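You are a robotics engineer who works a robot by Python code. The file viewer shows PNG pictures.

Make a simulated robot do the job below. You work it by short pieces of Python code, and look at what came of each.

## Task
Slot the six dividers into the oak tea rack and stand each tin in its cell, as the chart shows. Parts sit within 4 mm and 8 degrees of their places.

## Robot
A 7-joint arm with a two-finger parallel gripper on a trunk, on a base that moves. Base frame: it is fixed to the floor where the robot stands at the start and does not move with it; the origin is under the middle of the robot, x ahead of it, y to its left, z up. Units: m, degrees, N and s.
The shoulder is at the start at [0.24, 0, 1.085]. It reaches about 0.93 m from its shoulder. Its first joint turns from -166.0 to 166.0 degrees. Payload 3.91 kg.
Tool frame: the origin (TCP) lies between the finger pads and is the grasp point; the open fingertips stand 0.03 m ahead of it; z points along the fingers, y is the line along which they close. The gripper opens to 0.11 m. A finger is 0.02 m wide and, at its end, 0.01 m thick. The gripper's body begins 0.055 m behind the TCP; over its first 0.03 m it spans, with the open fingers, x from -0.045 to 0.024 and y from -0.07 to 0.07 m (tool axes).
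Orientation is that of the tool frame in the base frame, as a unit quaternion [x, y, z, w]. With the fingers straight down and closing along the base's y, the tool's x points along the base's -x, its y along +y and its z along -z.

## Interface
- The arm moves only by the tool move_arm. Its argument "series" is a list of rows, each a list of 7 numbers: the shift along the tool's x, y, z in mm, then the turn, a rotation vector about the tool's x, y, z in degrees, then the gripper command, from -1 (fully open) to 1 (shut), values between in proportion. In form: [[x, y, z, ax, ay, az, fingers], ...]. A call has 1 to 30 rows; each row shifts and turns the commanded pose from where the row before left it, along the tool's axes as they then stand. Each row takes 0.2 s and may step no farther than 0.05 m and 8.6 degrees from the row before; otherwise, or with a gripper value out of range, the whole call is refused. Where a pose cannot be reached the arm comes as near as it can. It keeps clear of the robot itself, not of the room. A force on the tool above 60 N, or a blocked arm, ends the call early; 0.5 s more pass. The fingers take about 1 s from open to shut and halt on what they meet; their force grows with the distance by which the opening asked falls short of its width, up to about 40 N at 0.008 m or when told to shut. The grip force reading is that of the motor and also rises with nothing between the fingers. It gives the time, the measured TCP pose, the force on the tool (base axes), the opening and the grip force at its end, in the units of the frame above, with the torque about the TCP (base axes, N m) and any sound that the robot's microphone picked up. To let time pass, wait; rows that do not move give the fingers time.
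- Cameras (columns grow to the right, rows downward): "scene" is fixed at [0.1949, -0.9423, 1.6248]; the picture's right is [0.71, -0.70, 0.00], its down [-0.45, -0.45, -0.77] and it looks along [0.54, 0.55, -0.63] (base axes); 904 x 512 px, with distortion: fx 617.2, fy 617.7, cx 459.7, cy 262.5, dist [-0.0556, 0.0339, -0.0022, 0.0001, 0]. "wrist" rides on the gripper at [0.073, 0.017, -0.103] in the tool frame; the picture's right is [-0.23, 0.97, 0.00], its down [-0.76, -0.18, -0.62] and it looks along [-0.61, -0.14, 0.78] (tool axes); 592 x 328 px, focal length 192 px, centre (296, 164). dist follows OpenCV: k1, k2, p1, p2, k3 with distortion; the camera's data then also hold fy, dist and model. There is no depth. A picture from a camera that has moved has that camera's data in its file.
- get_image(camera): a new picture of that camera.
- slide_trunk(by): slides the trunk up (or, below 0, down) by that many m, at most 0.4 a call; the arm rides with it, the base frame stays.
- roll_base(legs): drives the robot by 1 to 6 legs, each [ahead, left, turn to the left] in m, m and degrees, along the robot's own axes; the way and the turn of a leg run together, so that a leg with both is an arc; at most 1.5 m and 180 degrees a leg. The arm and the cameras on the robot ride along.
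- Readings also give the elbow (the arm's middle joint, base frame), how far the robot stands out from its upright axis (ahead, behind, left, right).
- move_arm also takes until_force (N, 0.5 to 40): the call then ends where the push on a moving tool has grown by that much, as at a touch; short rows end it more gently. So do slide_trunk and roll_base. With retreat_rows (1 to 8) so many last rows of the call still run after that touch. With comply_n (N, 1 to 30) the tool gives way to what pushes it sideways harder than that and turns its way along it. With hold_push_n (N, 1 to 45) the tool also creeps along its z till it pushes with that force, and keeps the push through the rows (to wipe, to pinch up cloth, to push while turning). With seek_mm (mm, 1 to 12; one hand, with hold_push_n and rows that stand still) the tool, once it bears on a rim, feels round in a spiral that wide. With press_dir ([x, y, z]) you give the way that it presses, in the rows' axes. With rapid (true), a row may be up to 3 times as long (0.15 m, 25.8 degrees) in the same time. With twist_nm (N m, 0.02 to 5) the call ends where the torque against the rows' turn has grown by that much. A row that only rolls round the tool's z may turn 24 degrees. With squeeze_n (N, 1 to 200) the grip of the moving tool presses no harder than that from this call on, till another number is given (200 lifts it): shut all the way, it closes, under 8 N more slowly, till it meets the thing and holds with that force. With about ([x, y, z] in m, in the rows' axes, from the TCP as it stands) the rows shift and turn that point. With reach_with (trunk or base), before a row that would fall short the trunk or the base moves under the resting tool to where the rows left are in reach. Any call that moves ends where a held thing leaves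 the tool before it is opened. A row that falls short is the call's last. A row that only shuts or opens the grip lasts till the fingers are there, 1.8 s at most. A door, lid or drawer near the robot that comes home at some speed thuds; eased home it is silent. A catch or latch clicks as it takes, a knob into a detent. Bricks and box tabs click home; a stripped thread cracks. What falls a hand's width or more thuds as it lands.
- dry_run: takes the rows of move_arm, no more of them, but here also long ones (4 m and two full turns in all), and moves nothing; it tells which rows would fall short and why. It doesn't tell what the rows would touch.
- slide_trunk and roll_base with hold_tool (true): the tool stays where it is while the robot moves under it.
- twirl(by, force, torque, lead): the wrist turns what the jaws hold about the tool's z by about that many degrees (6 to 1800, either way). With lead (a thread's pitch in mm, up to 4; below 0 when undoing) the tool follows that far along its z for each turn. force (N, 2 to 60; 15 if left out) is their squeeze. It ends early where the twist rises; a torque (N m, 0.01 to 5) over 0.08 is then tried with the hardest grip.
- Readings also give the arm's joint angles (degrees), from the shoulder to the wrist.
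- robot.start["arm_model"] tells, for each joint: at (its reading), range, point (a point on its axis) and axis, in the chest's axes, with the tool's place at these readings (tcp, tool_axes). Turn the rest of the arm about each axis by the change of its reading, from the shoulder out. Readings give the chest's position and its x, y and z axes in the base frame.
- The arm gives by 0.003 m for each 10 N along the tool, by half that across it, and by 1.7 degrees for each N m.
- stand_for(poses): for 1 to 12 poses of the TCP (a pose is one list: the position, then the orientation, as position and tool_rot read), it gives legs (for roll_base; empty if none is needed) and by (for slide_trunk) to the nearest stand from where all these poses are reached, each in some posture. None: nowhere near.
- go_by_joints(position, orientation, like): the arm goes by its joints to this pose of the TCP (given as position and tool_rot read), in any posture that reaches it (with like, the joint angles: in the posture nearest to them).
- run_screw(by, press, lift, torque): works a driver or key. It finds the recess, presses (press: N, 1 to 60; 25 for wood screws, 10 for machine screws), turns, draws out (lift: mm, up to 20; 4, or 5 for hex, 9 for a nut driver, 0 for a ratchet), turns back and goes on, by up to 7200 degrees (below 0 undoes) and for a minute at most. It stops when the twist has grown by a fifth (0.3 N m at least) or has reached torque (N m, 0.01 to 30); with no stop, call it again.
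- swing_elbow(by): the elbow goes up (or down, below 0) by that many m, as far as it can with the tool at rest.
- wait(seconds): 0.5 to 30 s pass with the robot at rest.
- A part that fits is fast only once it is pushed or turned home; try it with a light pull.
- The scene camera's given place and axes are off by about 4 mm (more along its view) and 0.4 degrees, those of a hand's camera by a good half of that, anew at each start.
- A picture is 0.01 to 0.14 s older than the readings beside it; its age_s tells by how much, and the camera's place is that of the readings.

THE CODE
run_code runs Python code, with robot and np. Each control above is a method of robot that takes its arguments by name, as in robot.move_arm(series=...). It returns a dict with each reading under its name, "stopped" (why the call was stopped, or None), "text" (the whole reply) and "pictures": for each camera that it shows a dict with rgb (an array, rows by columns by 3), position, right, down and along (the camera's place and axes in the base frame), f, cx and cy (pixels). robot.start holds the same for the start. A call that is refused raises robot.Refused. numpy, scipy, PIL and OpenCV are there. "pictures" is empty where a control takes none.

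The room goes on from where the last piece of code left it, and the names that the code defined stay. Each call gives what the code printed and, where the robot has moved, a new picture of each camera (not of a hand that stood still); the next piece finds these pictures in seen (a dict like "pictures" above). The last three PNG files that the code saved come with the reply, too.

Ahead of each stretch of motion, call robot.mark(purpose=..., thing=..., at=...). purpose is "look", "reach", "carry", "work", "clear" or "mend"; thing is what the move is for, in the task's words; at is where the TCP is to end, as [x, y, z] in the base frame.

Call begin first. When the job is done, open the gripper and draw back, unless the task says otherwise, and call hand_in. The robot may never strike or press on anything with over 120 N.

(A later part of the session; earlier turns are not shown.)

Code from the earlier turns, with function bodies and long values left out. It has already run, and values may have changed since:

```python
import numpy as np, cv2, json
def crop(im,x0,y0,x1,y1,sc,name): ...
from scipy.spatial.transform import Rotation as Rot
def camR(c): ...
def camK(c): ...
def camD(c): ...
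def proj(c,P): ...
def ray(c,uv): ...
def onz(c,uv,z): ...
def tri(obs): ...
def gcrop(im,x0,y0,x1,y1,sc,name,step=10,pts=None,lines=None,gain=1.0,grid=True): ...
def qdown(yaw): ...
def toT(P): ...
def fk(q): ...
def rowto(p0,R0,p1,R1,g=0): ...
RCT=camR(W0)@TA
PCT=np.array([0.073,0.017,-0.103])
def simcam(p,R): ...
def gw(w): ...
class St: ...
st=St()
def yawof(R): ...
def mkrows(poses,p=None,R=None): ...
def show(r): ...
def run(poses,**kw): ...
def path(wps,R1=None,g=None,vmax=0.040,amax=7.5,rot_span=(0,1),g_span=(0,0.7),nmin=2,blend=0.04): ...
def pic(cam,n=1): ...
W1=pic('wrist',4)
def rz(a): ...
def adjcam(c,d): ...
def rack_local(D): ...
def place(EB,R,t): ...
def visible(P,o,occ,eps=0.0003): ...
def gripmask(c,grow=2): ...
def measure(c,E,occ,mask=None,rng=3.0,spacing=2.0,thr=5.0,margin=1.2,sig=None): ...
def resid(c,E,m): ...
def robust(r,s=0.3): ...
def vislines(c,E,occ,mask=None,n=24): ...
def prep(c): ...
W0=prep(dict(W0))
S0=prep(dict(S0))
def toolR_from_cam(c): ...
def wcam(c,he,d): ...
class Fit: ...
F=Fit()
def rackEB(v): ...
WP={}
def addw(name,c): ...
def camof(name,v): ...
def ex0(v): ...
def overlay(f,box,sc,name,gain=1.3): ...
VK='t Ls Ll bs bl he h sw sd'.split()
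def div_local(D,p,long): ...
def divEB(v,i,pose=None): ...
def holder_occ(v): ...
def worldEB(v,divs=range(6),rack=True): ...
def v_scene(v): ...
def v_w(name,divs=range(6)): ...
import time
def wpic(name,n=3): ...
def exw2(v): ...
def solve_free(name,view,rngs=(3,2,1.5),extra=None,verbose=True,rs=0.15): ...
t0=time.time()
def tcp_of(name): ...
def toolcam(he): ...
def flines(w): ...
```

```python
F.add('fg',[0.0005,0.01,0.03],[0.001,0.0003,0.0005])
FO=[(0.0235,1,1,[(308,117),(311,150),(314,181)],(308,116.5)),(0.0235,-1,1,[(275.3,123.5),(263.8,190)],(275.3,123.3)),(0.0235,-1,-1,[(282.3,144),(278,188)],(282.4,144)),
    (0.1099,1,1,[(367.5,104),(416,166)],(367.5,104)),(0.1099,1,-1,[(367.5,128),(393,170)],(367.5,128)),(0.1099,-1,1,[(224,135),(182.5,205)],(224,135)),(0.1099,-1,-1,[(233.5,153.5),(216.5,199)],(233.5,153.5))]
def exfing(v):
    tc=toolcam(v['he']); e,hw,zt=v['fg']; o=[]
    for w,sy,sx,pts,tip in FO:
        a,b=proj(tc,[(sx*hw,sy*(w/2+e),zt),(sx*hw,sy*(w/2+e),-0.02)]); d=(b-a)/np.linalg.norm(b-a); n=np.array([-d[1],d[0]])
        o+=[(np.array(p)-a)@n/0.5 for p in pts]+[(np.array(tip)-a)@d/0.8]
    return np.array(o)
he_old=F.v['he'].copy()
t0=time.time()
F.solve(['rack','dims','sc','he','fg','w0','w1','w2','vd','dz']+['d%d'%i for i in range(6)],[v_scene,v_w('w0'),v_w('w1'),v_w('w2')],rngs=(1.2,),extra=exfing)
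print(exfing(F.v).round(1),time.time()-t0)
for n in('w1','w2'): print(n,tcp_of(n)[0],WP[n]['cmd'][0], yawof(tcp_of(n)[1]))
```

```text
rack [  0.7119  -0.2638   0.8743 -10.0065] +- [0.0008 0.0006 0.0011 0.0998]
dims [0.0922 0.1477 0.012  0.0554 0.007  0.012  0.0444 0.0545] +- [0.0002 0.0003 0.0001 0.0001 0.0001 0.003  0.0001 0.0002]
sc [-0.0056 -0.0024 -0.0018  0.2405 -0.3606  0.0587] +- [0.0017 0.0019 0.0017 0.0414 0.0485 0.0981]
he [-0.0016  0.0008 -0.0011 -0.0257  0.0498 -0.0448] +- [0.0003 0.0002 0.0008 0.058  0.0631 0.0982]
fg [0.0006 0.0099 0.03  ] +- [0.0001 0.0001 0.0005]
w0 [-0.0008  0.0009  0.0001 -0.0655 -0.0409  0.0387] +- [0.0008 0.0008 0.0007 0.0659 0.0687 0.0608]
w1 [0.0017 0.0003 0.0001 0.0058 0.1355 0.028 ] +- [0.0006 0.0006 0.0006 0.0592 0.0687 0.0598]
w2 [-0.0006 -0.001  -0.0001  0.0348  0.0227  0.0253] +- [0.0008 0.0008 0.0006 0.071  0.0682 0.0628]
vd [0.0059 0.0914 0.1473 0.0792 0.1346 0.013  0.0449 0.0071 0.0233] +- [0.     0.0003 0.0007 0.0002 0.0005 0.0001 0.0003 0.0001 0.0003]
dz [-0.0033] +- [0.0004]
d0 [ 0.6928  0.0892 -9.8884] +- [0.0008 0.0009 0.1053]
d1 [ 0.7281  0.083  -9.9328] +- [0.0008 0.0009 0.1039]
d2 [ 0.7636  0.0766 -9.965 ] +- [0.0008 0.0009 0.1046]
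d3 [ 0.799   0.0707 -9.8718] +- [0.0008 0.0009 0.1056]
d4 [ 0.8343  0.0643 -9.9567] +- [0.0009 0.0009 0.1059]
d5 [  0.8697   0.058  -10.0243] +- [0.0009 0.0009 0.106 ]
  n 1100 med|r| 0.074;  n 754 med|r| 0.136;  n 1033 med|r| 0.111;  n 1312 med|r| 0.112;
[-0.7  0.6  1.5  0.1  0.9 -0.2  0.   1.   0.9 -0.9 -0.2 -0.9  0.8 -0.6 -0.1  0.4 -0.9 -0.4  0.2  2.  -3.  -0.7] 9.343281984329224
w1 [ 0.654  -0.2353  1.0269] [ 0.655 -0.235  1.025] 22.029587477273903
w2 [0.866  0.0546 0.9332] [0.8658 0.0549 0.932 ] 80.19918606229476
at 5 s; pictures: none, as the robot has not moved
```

```python
q=F.v['d5']; zt=F.v['rack'][2]+F.v['dz'][0]
pt,Rt=tcp_of('w2'); off=st.p-pt; print(off)
GD=0.008   # TCP above the divider's top edge
tgt=np.array([q[0],q[1],zt+GD])+off
ps=path([tgt+[0,0,0.035],tgt],qdown(79.9),vmax=0.02,blend=0.012)
ps+=[(tgt,qdown(79.9),1.0)]
r=run(ps)
W3=wpic('w3')
overlay(v_w('w3'),(200,0,560,200),4,'a.png')
```

```text
[-0.0002  0.0003 -0.0012]
t 7.0 p [0.869, 0.0581, 0.8781] yaw 80.18 tilt [ 0.001  -0.0043] F [0.7, -0.1, 0.8] T [0.04, -0.02, -0.03] open 0.0049 40.1 stop: None
   cmd [0.8695 0.0582 0.8778] yaw 79.90 elbow [0.5714, -0.1458, 1.0951] q [29.5, 91.6, -93.0, 69.5, 92.5, -87.9, -40.1] trunk [-0.6, 0.082]
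    ["joints allow a turn about the tool's z of: [210.0, -130.0]"]
at 7 s; pictures: scene, wrist, a.png
```

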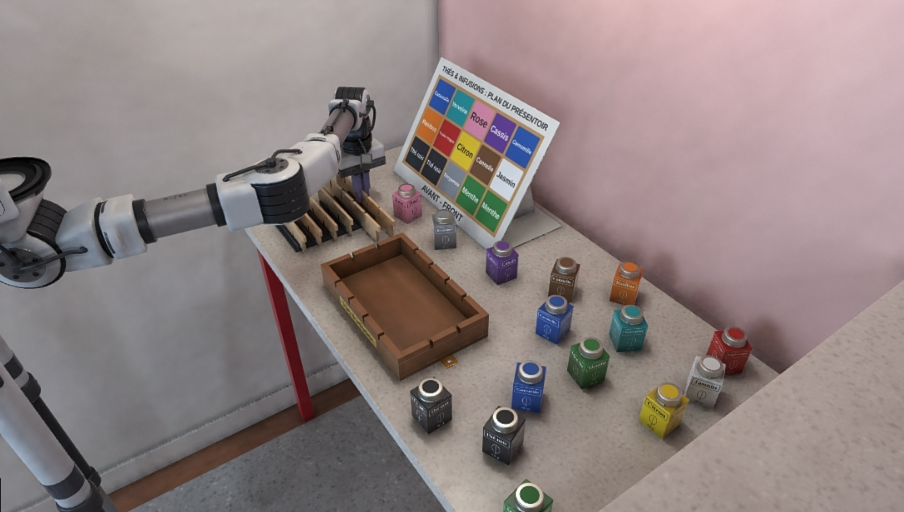

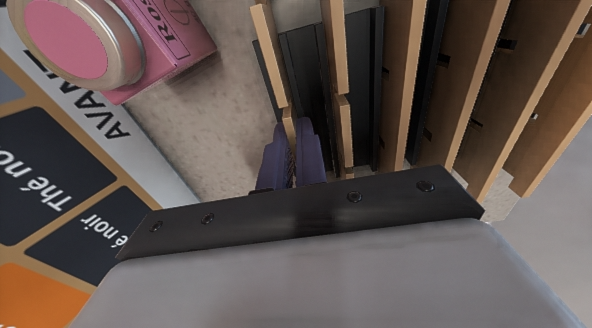

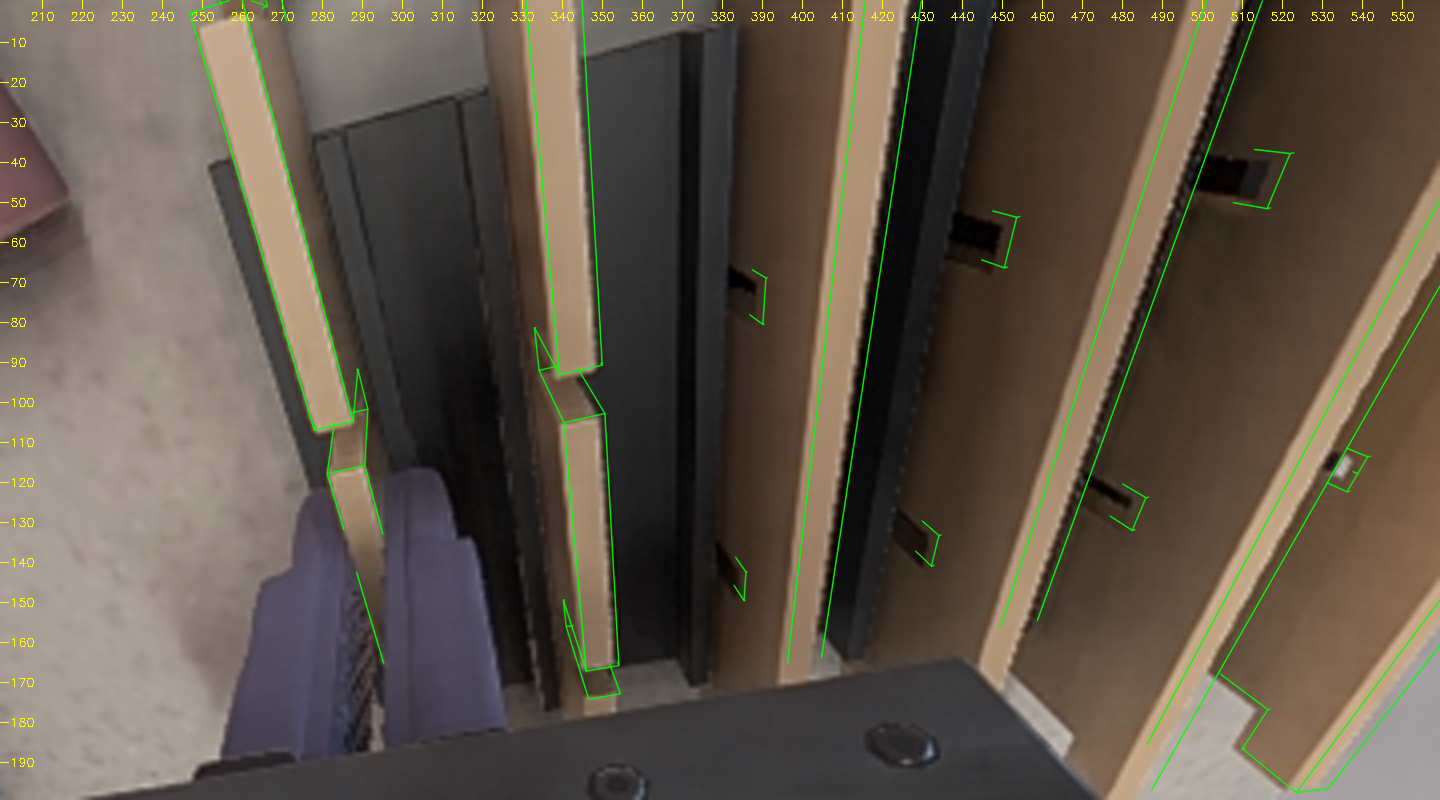

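```python
solve_free('w3',v_w('w3',range(5)),rngs=(4,3,2,1.5))
print(tcp_of('w3')[0],st.p)
def rackP(x,y,z=0,v=None):
    v=v or F.v; return rz(v['rack'][3])@np.array([x,y,z])+v['rack'][:3]
pp=F.v['dims'][3]
tgt=rackP(pp/2,0,0.062)
robot.mark(purpose="carry",thing="first long divider",at=list(map(float,rackP(pp/2,0,0.008))))
p=st.p.copy()
r=run(path([p+[0,0,0.085],tgt+[0,0,0.025],tgt],qdown(79.85),blend=0.045,vmax=0.035))
W4=wpic('w4'); S4=prep(pic('scene',3))
overlay(v_w('w4',range(5)),(100,0,520,200),3.5,'a.png')
gcrop(S4['rgb'],310,190,500,385,6,'b.png',gain=1.3)
```

```text
w3 [-0.0008 -0.0008  0.002  -0.1294 -0.0929  0.0343] +- [0.0001 0.0001 0.0001 0.021  0.0277 0.0193]
  n 1200 med|r| 0.092;
[0.8694 0.0566 0.8783] [0.8695 0.0582 0.8778]
t 10.5 p [0.7402, -0.269, 0.9369] yaw 80.18 tilt [ 0.001  -0.0043] F [0.7, 0.1, 0.7] T [0.01, 0.02, 0.01] open 0.0049 40.0 stop: None
   cmd [ 0.7392 -0.2686  0.9364] yaw 79.85 elbow [0.3845, -0.3296, 1.1215] q [72.0, 95.3, -87.6, 87.3, 95.0, -92.7, -64.6] trunk [-0.6, 0.082]
    ["joints allow a turn about the tool's z of: [240.0, -100.0]"]
at 10 s; pictures: scene, wrist, a.png, b.png
```

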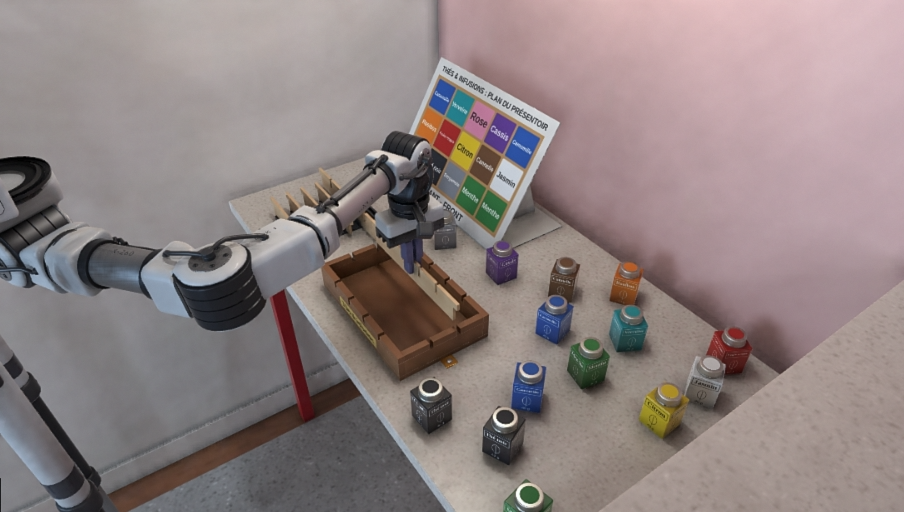

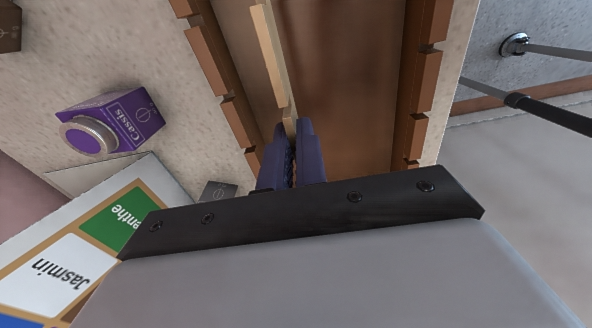

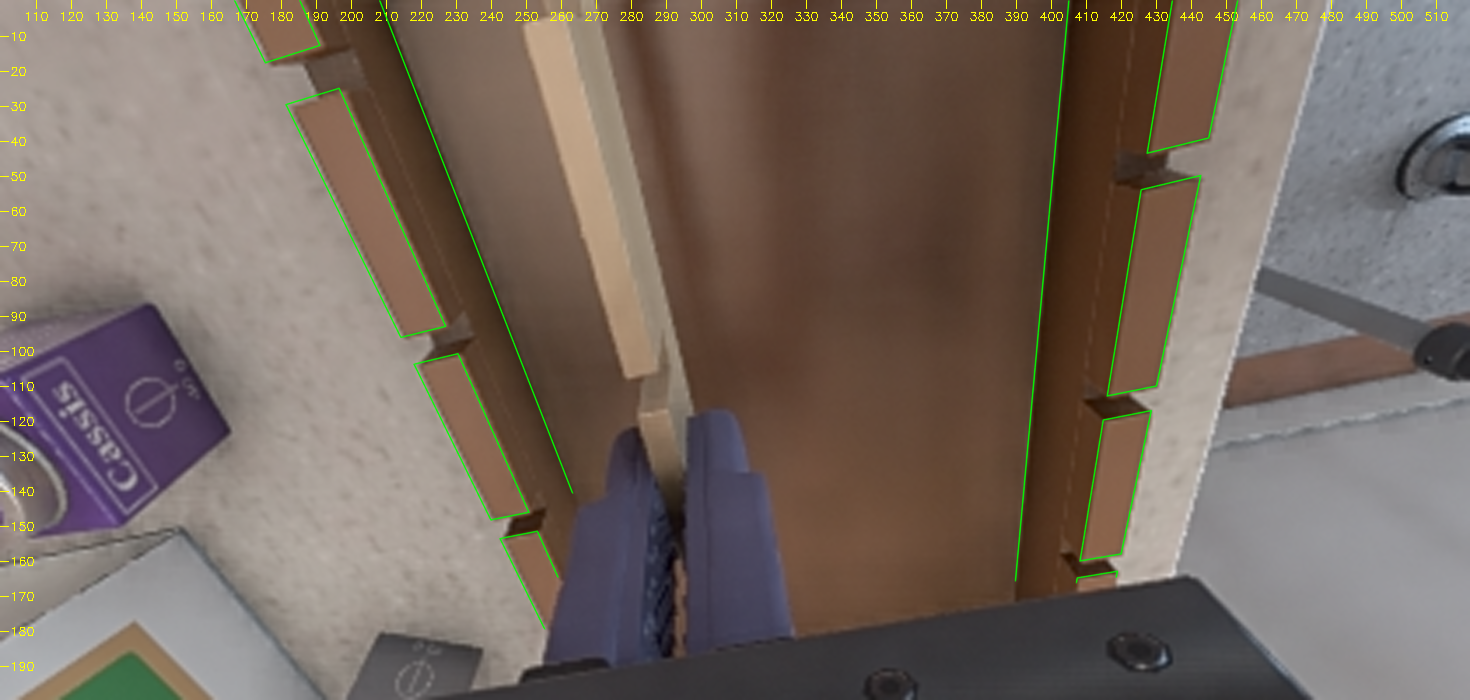

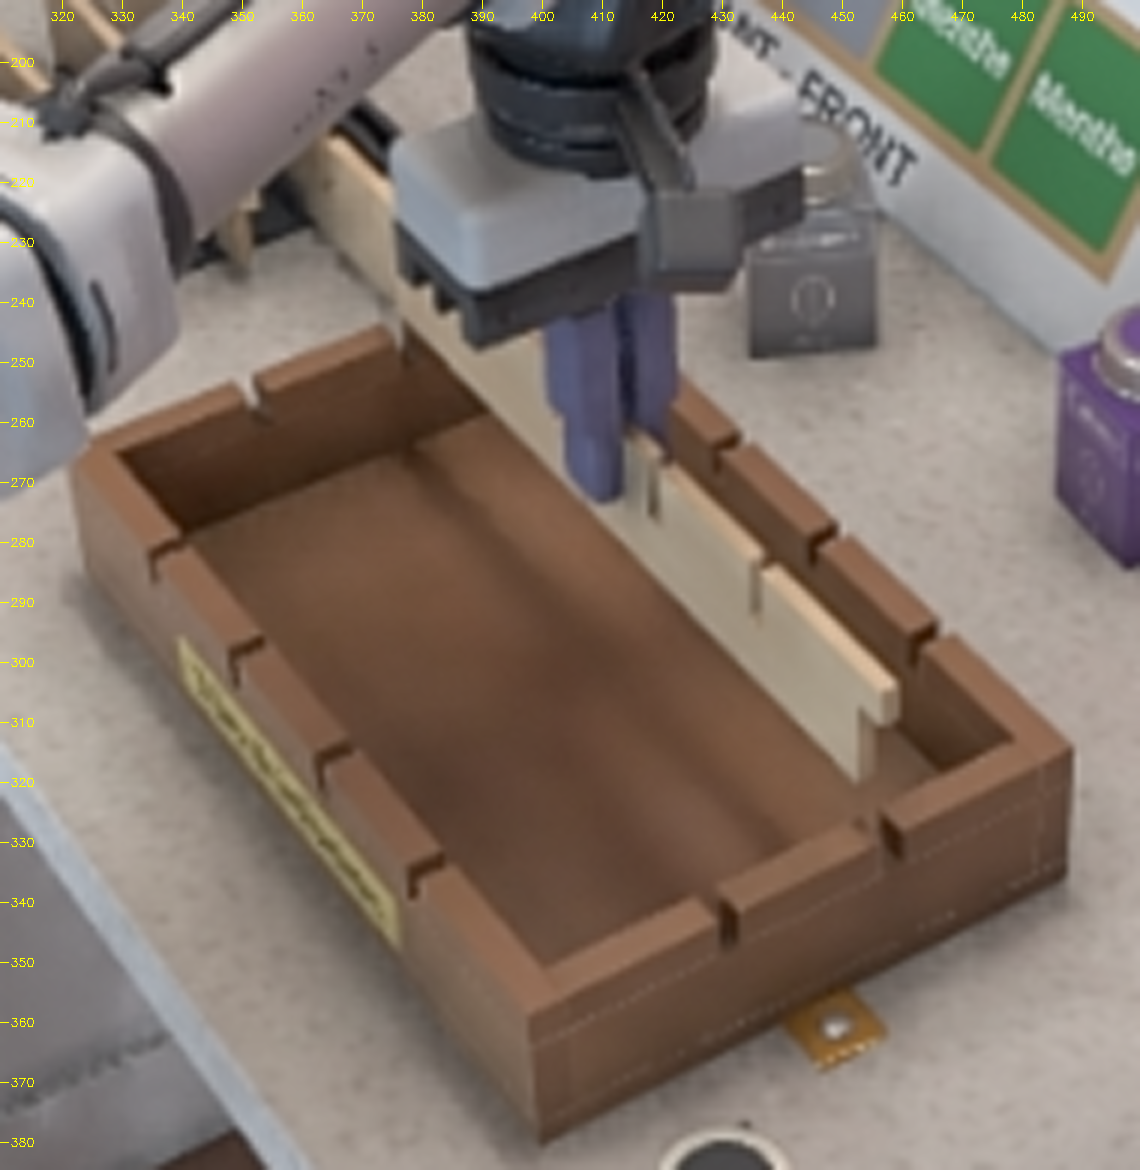

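```python
def toolpose(name,v):
    c=WP[name]; Rt=Rot.from_rotvec(v[name][3:],degrees=True).as_matrix()@toolR_from_cam(c)
    return np.array(c['position'])+v[name][:3]-Rt@PCT,Rt
# divider axes in tool: x_div -> -y_tool, y_div -> -x_tool, z_div -> -z_tool
DT=np.array([[0,-1,0],[-1,0,0],[0,0,-1.]])
def heldpose(name,v,hk):
    p,R=toolpose(name,v); h=v[hk]
    return R@Rot.from_rotvec(h[3:],degrees=True).as_matrix()@DT,p+R@h[:3]
def scenemask(name,v,w):
    c=adjcam(S0,v['sc']); p,R=toolpose(name,v); m=np.zeros((512,904),np.uint8)
    bx=[((-0.048,-0.075,-0.14),(0.028,0.075,-0.052)),((0.02,-0.008,-0.14),(0.095,0.042,-0.088)),((-0.05,-0.05,-0.26),(0.05,0.05,-0.12))]
    for sy in(-1,1):
        bx.append(((-0.0105,sy*w/2,-0.06),(0.0105,sy*(w/2+0.0175),0.012))); bx.append(((-0.0105,sy*w/2,0),(0.0105,sy*(w/2+0.012),0.031)))
        bx.append(((-0.02,sy*w/2,-0.07),(0.02,sy*(w/2+0.03),-0.045)))
    for a,b in bx:
        Pc=np.array([(x,y,z) for x in(a[0],b[0]) for y in(a[1],b[1]) for z in(a[2],b[2])])@R.T+p
        cv2.fillConvexPoly(m,cv2.convexHull(proj(c,Pc).round().astype(np.int32)),1)
    r=WP[name]['r']; el=np.array(r['elbow']); wr=p-R[:,2]*0.205; sh=np.array(r['chest position'])+0.1*np.array(r['chest axes'][0])
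    for a,b,r0,r1 in[(el,wr,0.085,0.05),(sh,el,0.09,0.085)]:
        for t in np.linspace(0,1,20):
            P=a+(b-a)*t; dep=(P-c['position'])@c['along']
            if dep>0.1: u=proj(c,P)[0]; cv2.circle(m,(int(u[0]),int(u[1])),int(c['f']*(r0+(r1-r0)*t)/dep),1,-1)
    return cv2.dilate(m,np.ones((3,3),np.uint8))>0
placed=[]  # (long, x or y in rack frame)
def placedEB(v,pl):
    Es=[];oc=[]
    for long,k in pl:
        q=v[k]; E,o=place(div_local(dict(zip(VK,v['vd'])),v['dims'][3],long),rz(v['rack'][3]+q[3]),rackP(q[0],q[1],q[2],v)); Es.append(E); oc+=o
    return Es,oc
def heldviews(name,Sx,hk,long,pl=()):
    sm=scenemask(name,F.v,0.006); pl=list(pl)
    def EB(v):
        E,o=rackEB(v); R,t=heldpose(name,v,hk)
        E2,o2=place(div_local(dict(zip(VK,v['vd'])),v['dims'][3],long),R,t)
        Es,o3=placedEB(v,pl)
        return np.concatenate([E,E2]+Es),o+o2+o3
    return (lambda v:(camof(name,v),*EB(v),WP[name]['mask'])),(lambda v:(adjcam(Sx,v['sc']),*EB(v),sm))
def report(name,hk):
    R,t=heldpose(name,F.v,hk); Rr=rz(F.v['rack'][3]); tl=Rr.T@(t-F.v['rack'][:3]); Rl=Rr.T@R
    print('held in rack frame mm',(tl*1000).round(2),'length axis',Rl[:,1].round(4),'up axis',Rl[:,2].round(4))
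    return tl,Rl
HS=[0.002,0.0005,0.002,0.7,0.7,0.7]
F.add('h5',[-0.001,0,0.0075,0,0,0],HS)
fw,fs=heldviews('w4',S4,'h5',True)
F.solve(['w4','h5'],[fw],rngs=(2.5,1.5,1.2)); report('w4','h5')
F.solve(['w4','h5'],[fw,fs],rngs=(1.5,1.2)); report('w4','h5')
overlay(fw,(150,0,470,200),4.5,'a.png'); overlay(fs,(310,220,500,385),7,'b.png')
```

```text
w4 [ 0.0009 -0.0006  0.0002 -0.0524  0.0826  0.0531] +- [0.0002 0.0001 0.0001 0.0384 0.0478 0.0165]
h5 [-0.0015 -0.0001  0.0078 -0.0386 -0.614   0.1903] +- [0.0001 0.0001 0.0003 0.0603 0.3645 0.0685]
  n 783 med|r| 0.086;
held in rack frame mm [28.79  1.76 54.86] length axis [0.0002 1.     0.0079] up axis [ 0.0017 -0.0079  1.    ]
w4 [ 0.0009 -0.0006  0.0002 -0.0559  0.0973  0.0569] +- [0.0001 0.0001 0.0001 0.0376 0.0413 0.0162]
h5 [-0.0015 -0.0001  0.0078  0.0099 -0.1822  0.2073] +- [0.0001 0.0001 0.0002 0.0545 0.1603 0.057 ]
  n 783 med|r| 0.087;  n 525 med|r| 0.056;
held in rack frame mm [28.77  1.8  54.86] length axis [0.0004 1.     0.0002] up axis [ 0.0011 -0.0002  1.    ]
at 10 s; pictures: a.png, b.png
```

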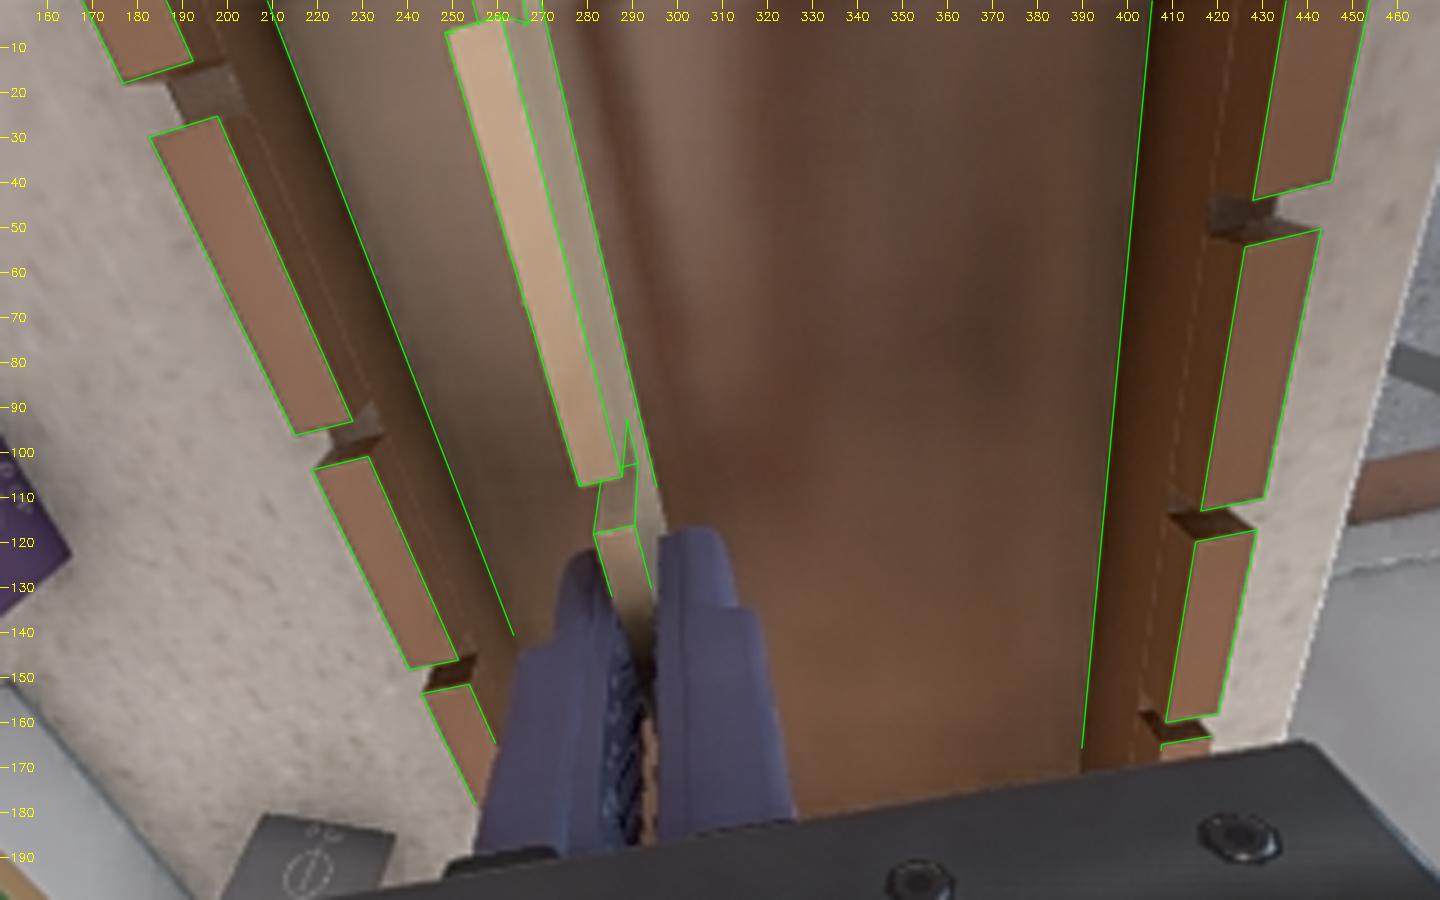

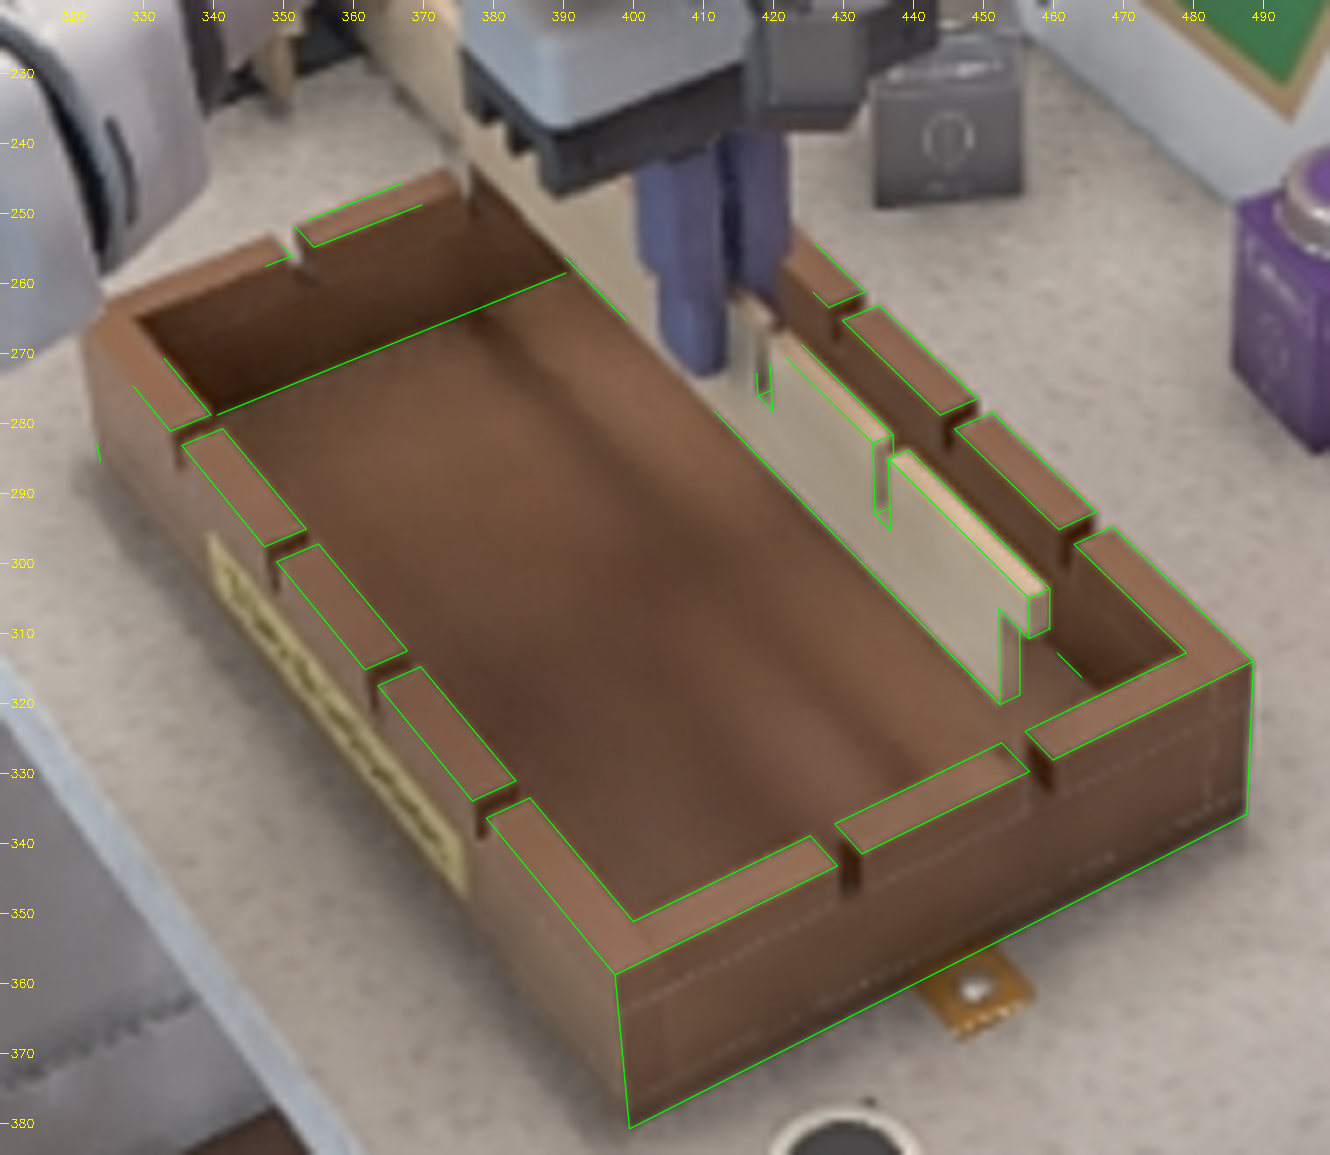

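```python
tl,Rl=report('w4','h5'); Rr=rz(F.v['rack'][3])
d=Rr@np.array([pp/2-tl[0],-tl[1],0]); p=st.p+d; z0=tl[2]
ps=[(p+[0,0,-0.003],st.R,1.0)]+[(p+[0,0,-(z0-z)],st.R,1.0) for z in(0.047,0.035,0.022,0.014,0.010,0.003,-0.002)]
r=run(ps,until_force=5)
W5=wpic('w5'); S5=prep(pic('scene',3))
fw,fs=heldviews('w5',S5,'h5',True)
F.solve(['w5'],[fw,fs],rngs=(3,2,1.2)); report('w5','h5')
overlay(fw,(150,0,520,200),4,'a.png'); gcrop(S5['rgb'],310,220,500,385,7,'b.png',gain=1.3);
```

```text
held in rack frame mm [28.77  1.8  54.86] length axis [0.0004 1.     0.0002] up axis [ 0.0011 -0.0002  1.    ]
t 13.4 p [0.7381, -0.2696, 0.8812] yaw 80.18 tilt [ 0.001  -0.0043] F [1.8, 0.4, 0.8] T [-0.05, -0.03, -0.02] open 0.0049 40.3 stop: None
   cmd [ 0.7378 -0.2702  0.8795] yaw 79.85 elbow [0.3841, -0.3366, 1.0958] q [72.5, 92.0, -91.9, 88.3, 91.8, -88.1, -64.4] trunk [-0.6, 0.082]
    ["joints allow a turn about the tool's z of: [250.0, -100.0]"]
w5 [ 0.0017 -0.0002  0.0021  0.0777  0.1697  0.1279] +- [0.0001 0.0001 0.     0.0269 0.0363 0.0135]
  n 799 med|r| 0.096;  n 401 med|r| 0.061;
held in rack frame mm [27.65 -0.17 -0.56] length axis [-0.      1.      0.0003] up axis [-0.0002 -0.0003  1.    ]
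at 13 s; pictures: scene, wrist, a.png, b.png
```

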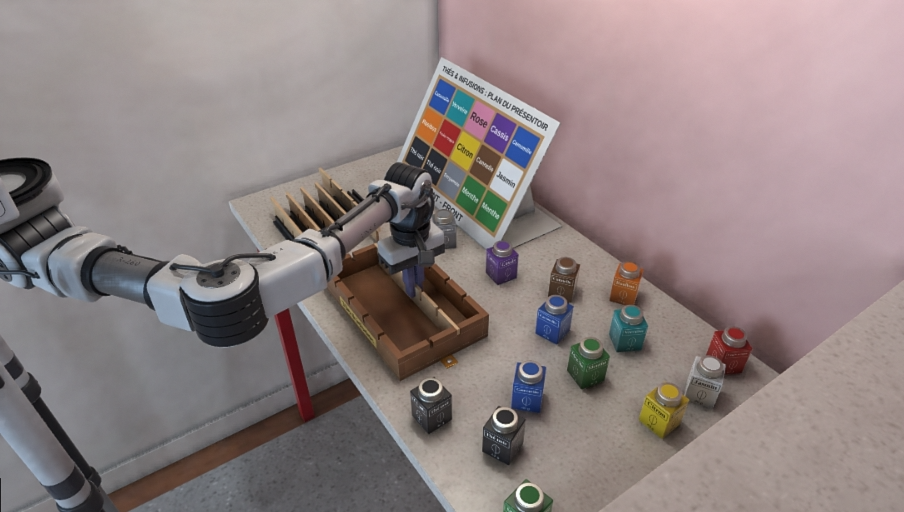

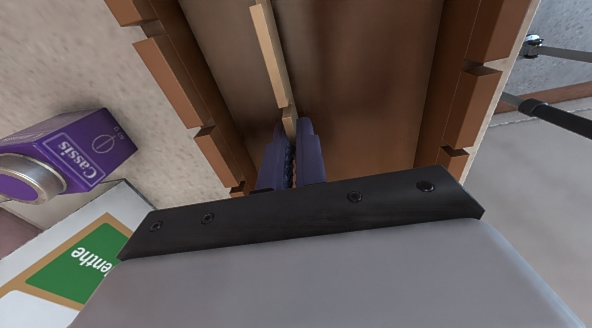

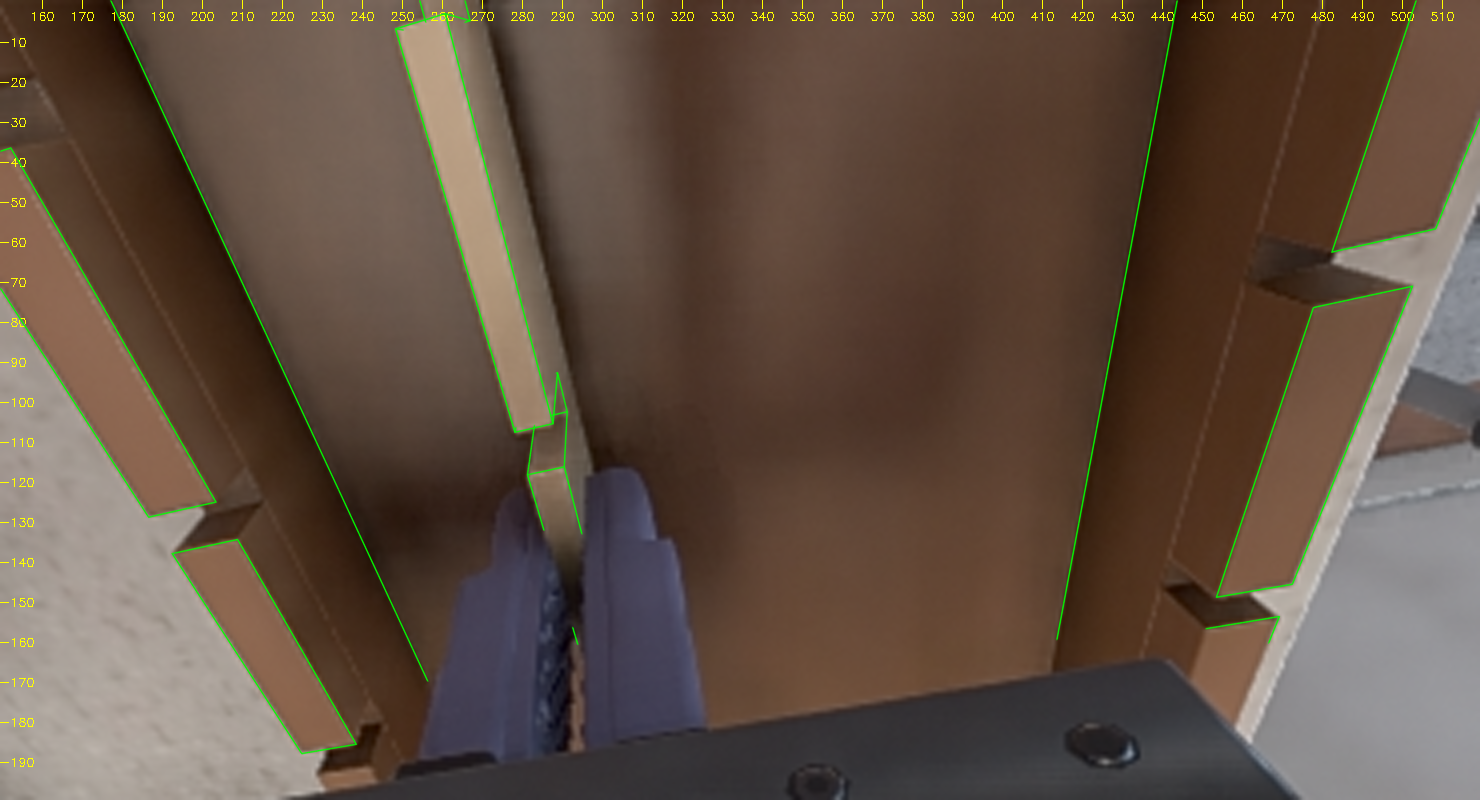

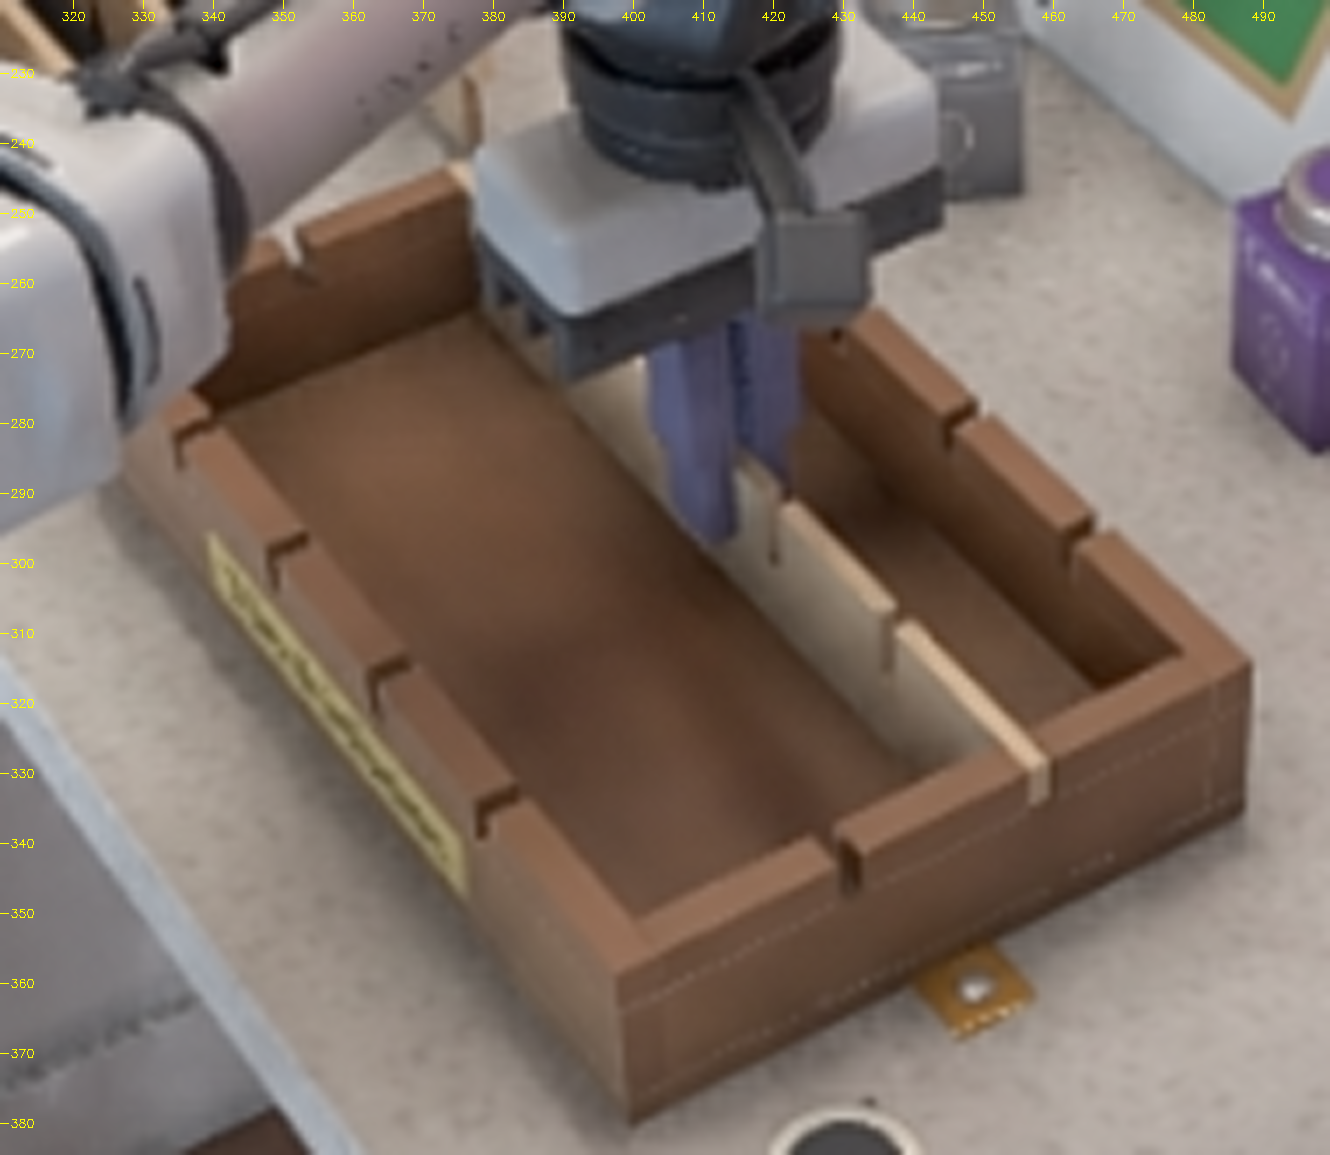

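```python
F.add('p5',[pp/2,0,-0.0006,0],[0.001,0.001,0.001,0.3]); placed=[(True,'p5')]
GO=gw(0.024)
def grasp_div(i,label):
    q=F.v['d%d'%i]; zt=F.v['rack'][2]+F.v['dz'][0]
    g=np.array([q[0],q[1],zt+GD])+np.array([0.0001,0.0012,-0.0008])
    robot.mark(purpose="reach",thing=label,at=list(map(float,g)))
    p=st.p.copy()
    ps=path([[p[0],p[1],0.945],[g[0],g[1],0.945],g],qdown(79.9),blend=0.035,vmax=0.04,rot_span=(0.12,0.8))
    return run(ps+[(g,qdown(79.9),GO),(g,qdown(79.9),1.0)])
robot.mark(purpose="clear",thing="first long divider",at=list(map(float,st.p)))
run([(st.p,st.R,GO)])
r=grasp_div(4,"second long divider")
W6=wpic('w6')
assert 0.003<r['opening']<0.007
tgt=rackP(-pp/2-0.001,-0.0015,0.061)
robot.mark(purpose="carry",thing="second long divider",at=list(map(float,rackP(-pp/2,0,0.008))))
p=st.p.copy()
r=run(path([p+[0,0,0.085],tgt+[0,0,0.025],tgt],qdown(79.85),blend=0.045,vmax=0.035))
W7=wpic('w7'); S7=prep(pic('scene',3))
F.add('h4',[-0.0008,0,0.0078,0,-0.1,0.2],HS)
fw,fs=heldviews('w7',S7,'h4',True,placed)
F.solve(['w7','h4','p5'],[fw],rngs=(3,2,1.2),verbose=False); report('w7','h4')
F.solve(['w7','h4','p5'],[fw,fs],rngs=(1.5,1.2)); report('w7','h4')
overlay(fw,(120,0,440,200),4.5,'a.png'); overlay(fs,(310,220,500,385),7,'b.png')
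```

```text
t 14.1 p [0.7369, -0.2718, 0.8801] yaw 80.18 tilt [ 0.001  -0.0043] F [-0.3, 0.3, -0.2] T [0.0, 0.0, -0.01] open 0.024 0.1 stop: None
   cmd [ 0.7378 -0.2702  0.8795] yaw 79.85 elbow [0.3836, -0.3314, 1.0962] q [72.6, 91.9, -92.0, 88.3, 91.7, -88.0, -64.5] trunk [-0.6, 0.082]
    ['mean force: [1.1, 0.68, 0.89]', "joints allow a turn about the tool's z of: [250.0, -100.0]"]
t 18.0 p [0.8329, 0.0662, 0.878] yaw 80.02 tilt [ 0.0023 -0.0059] F [2.7, -0.5, -0.4] T [0.02, -0.1, -0.02] open 0.0054 40.0 stop: None
   cmd [0.8344 0.0655 0.8782] yaw 79.90 elbow [0.5565, -0.1679, 1.0944] q [33.7, 91.7, -92.9, 80.3, 91.9, -87.5, -33.5] trunk [-0.6, 0.082]
    ['mean force: [0.48, -0.23, -0.01]', "joints allow a turn about the tool's z of: [220.0, -130.0]"]
t 21.4 p [0.6826, -0.2618, 0.9339] yaw 80.02 tilt [-0.0013  0.0015] F [0.3, 0.3, -0.7] T [-0.01, 0.0, 0.01] open 0.0051 39.9 stop: None
   cmd [ 0.6834 -0.2603  0.9354] yaw 79.85 elbow [0.33, -0.3473, 1.1196] q [80.7, 95.2, -86.4, 99.7, 95.8, -92.7, -60.8] trunk [-0.6, 0.082]
    ["joints allow a turn about the tool's z of: [230.0, -110.0]"]
held in rack frame mm [-27.59  -3.07  51.69] length axis [0.0001 0.9999 0.0161] up axis [ 0.0069 -0.0161  0.9998]
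w7 [0.0004 0.0003 0.002  0.0243 0.1725 0.1058] +- [0.0001 0.0001 0.0001 0.0329 0.0376 0.0178]
h4 [ 0.0003 -0.0001  0.0088  0.0032 -0.2032  0.2238] +- [0.0001 0.0001 0.0003 0.0571 0.1874 0.0614]
p5 [ 0.0277 -0.0002 -0.0002 -0.0235] +- [0.0001 0.0001 0.0002 0.035 ]
  n 1090 med|r| 0.063;  n 661 med|r| 0.062;
held in rack frame mm [-27.87  -3.65  53.02] length axis [0.0009 1.     0.0042] up axis [ 0.0034 -0.0042  1.    ]
at 21 s; pictures: scene, wrist, a.png, b.png
```

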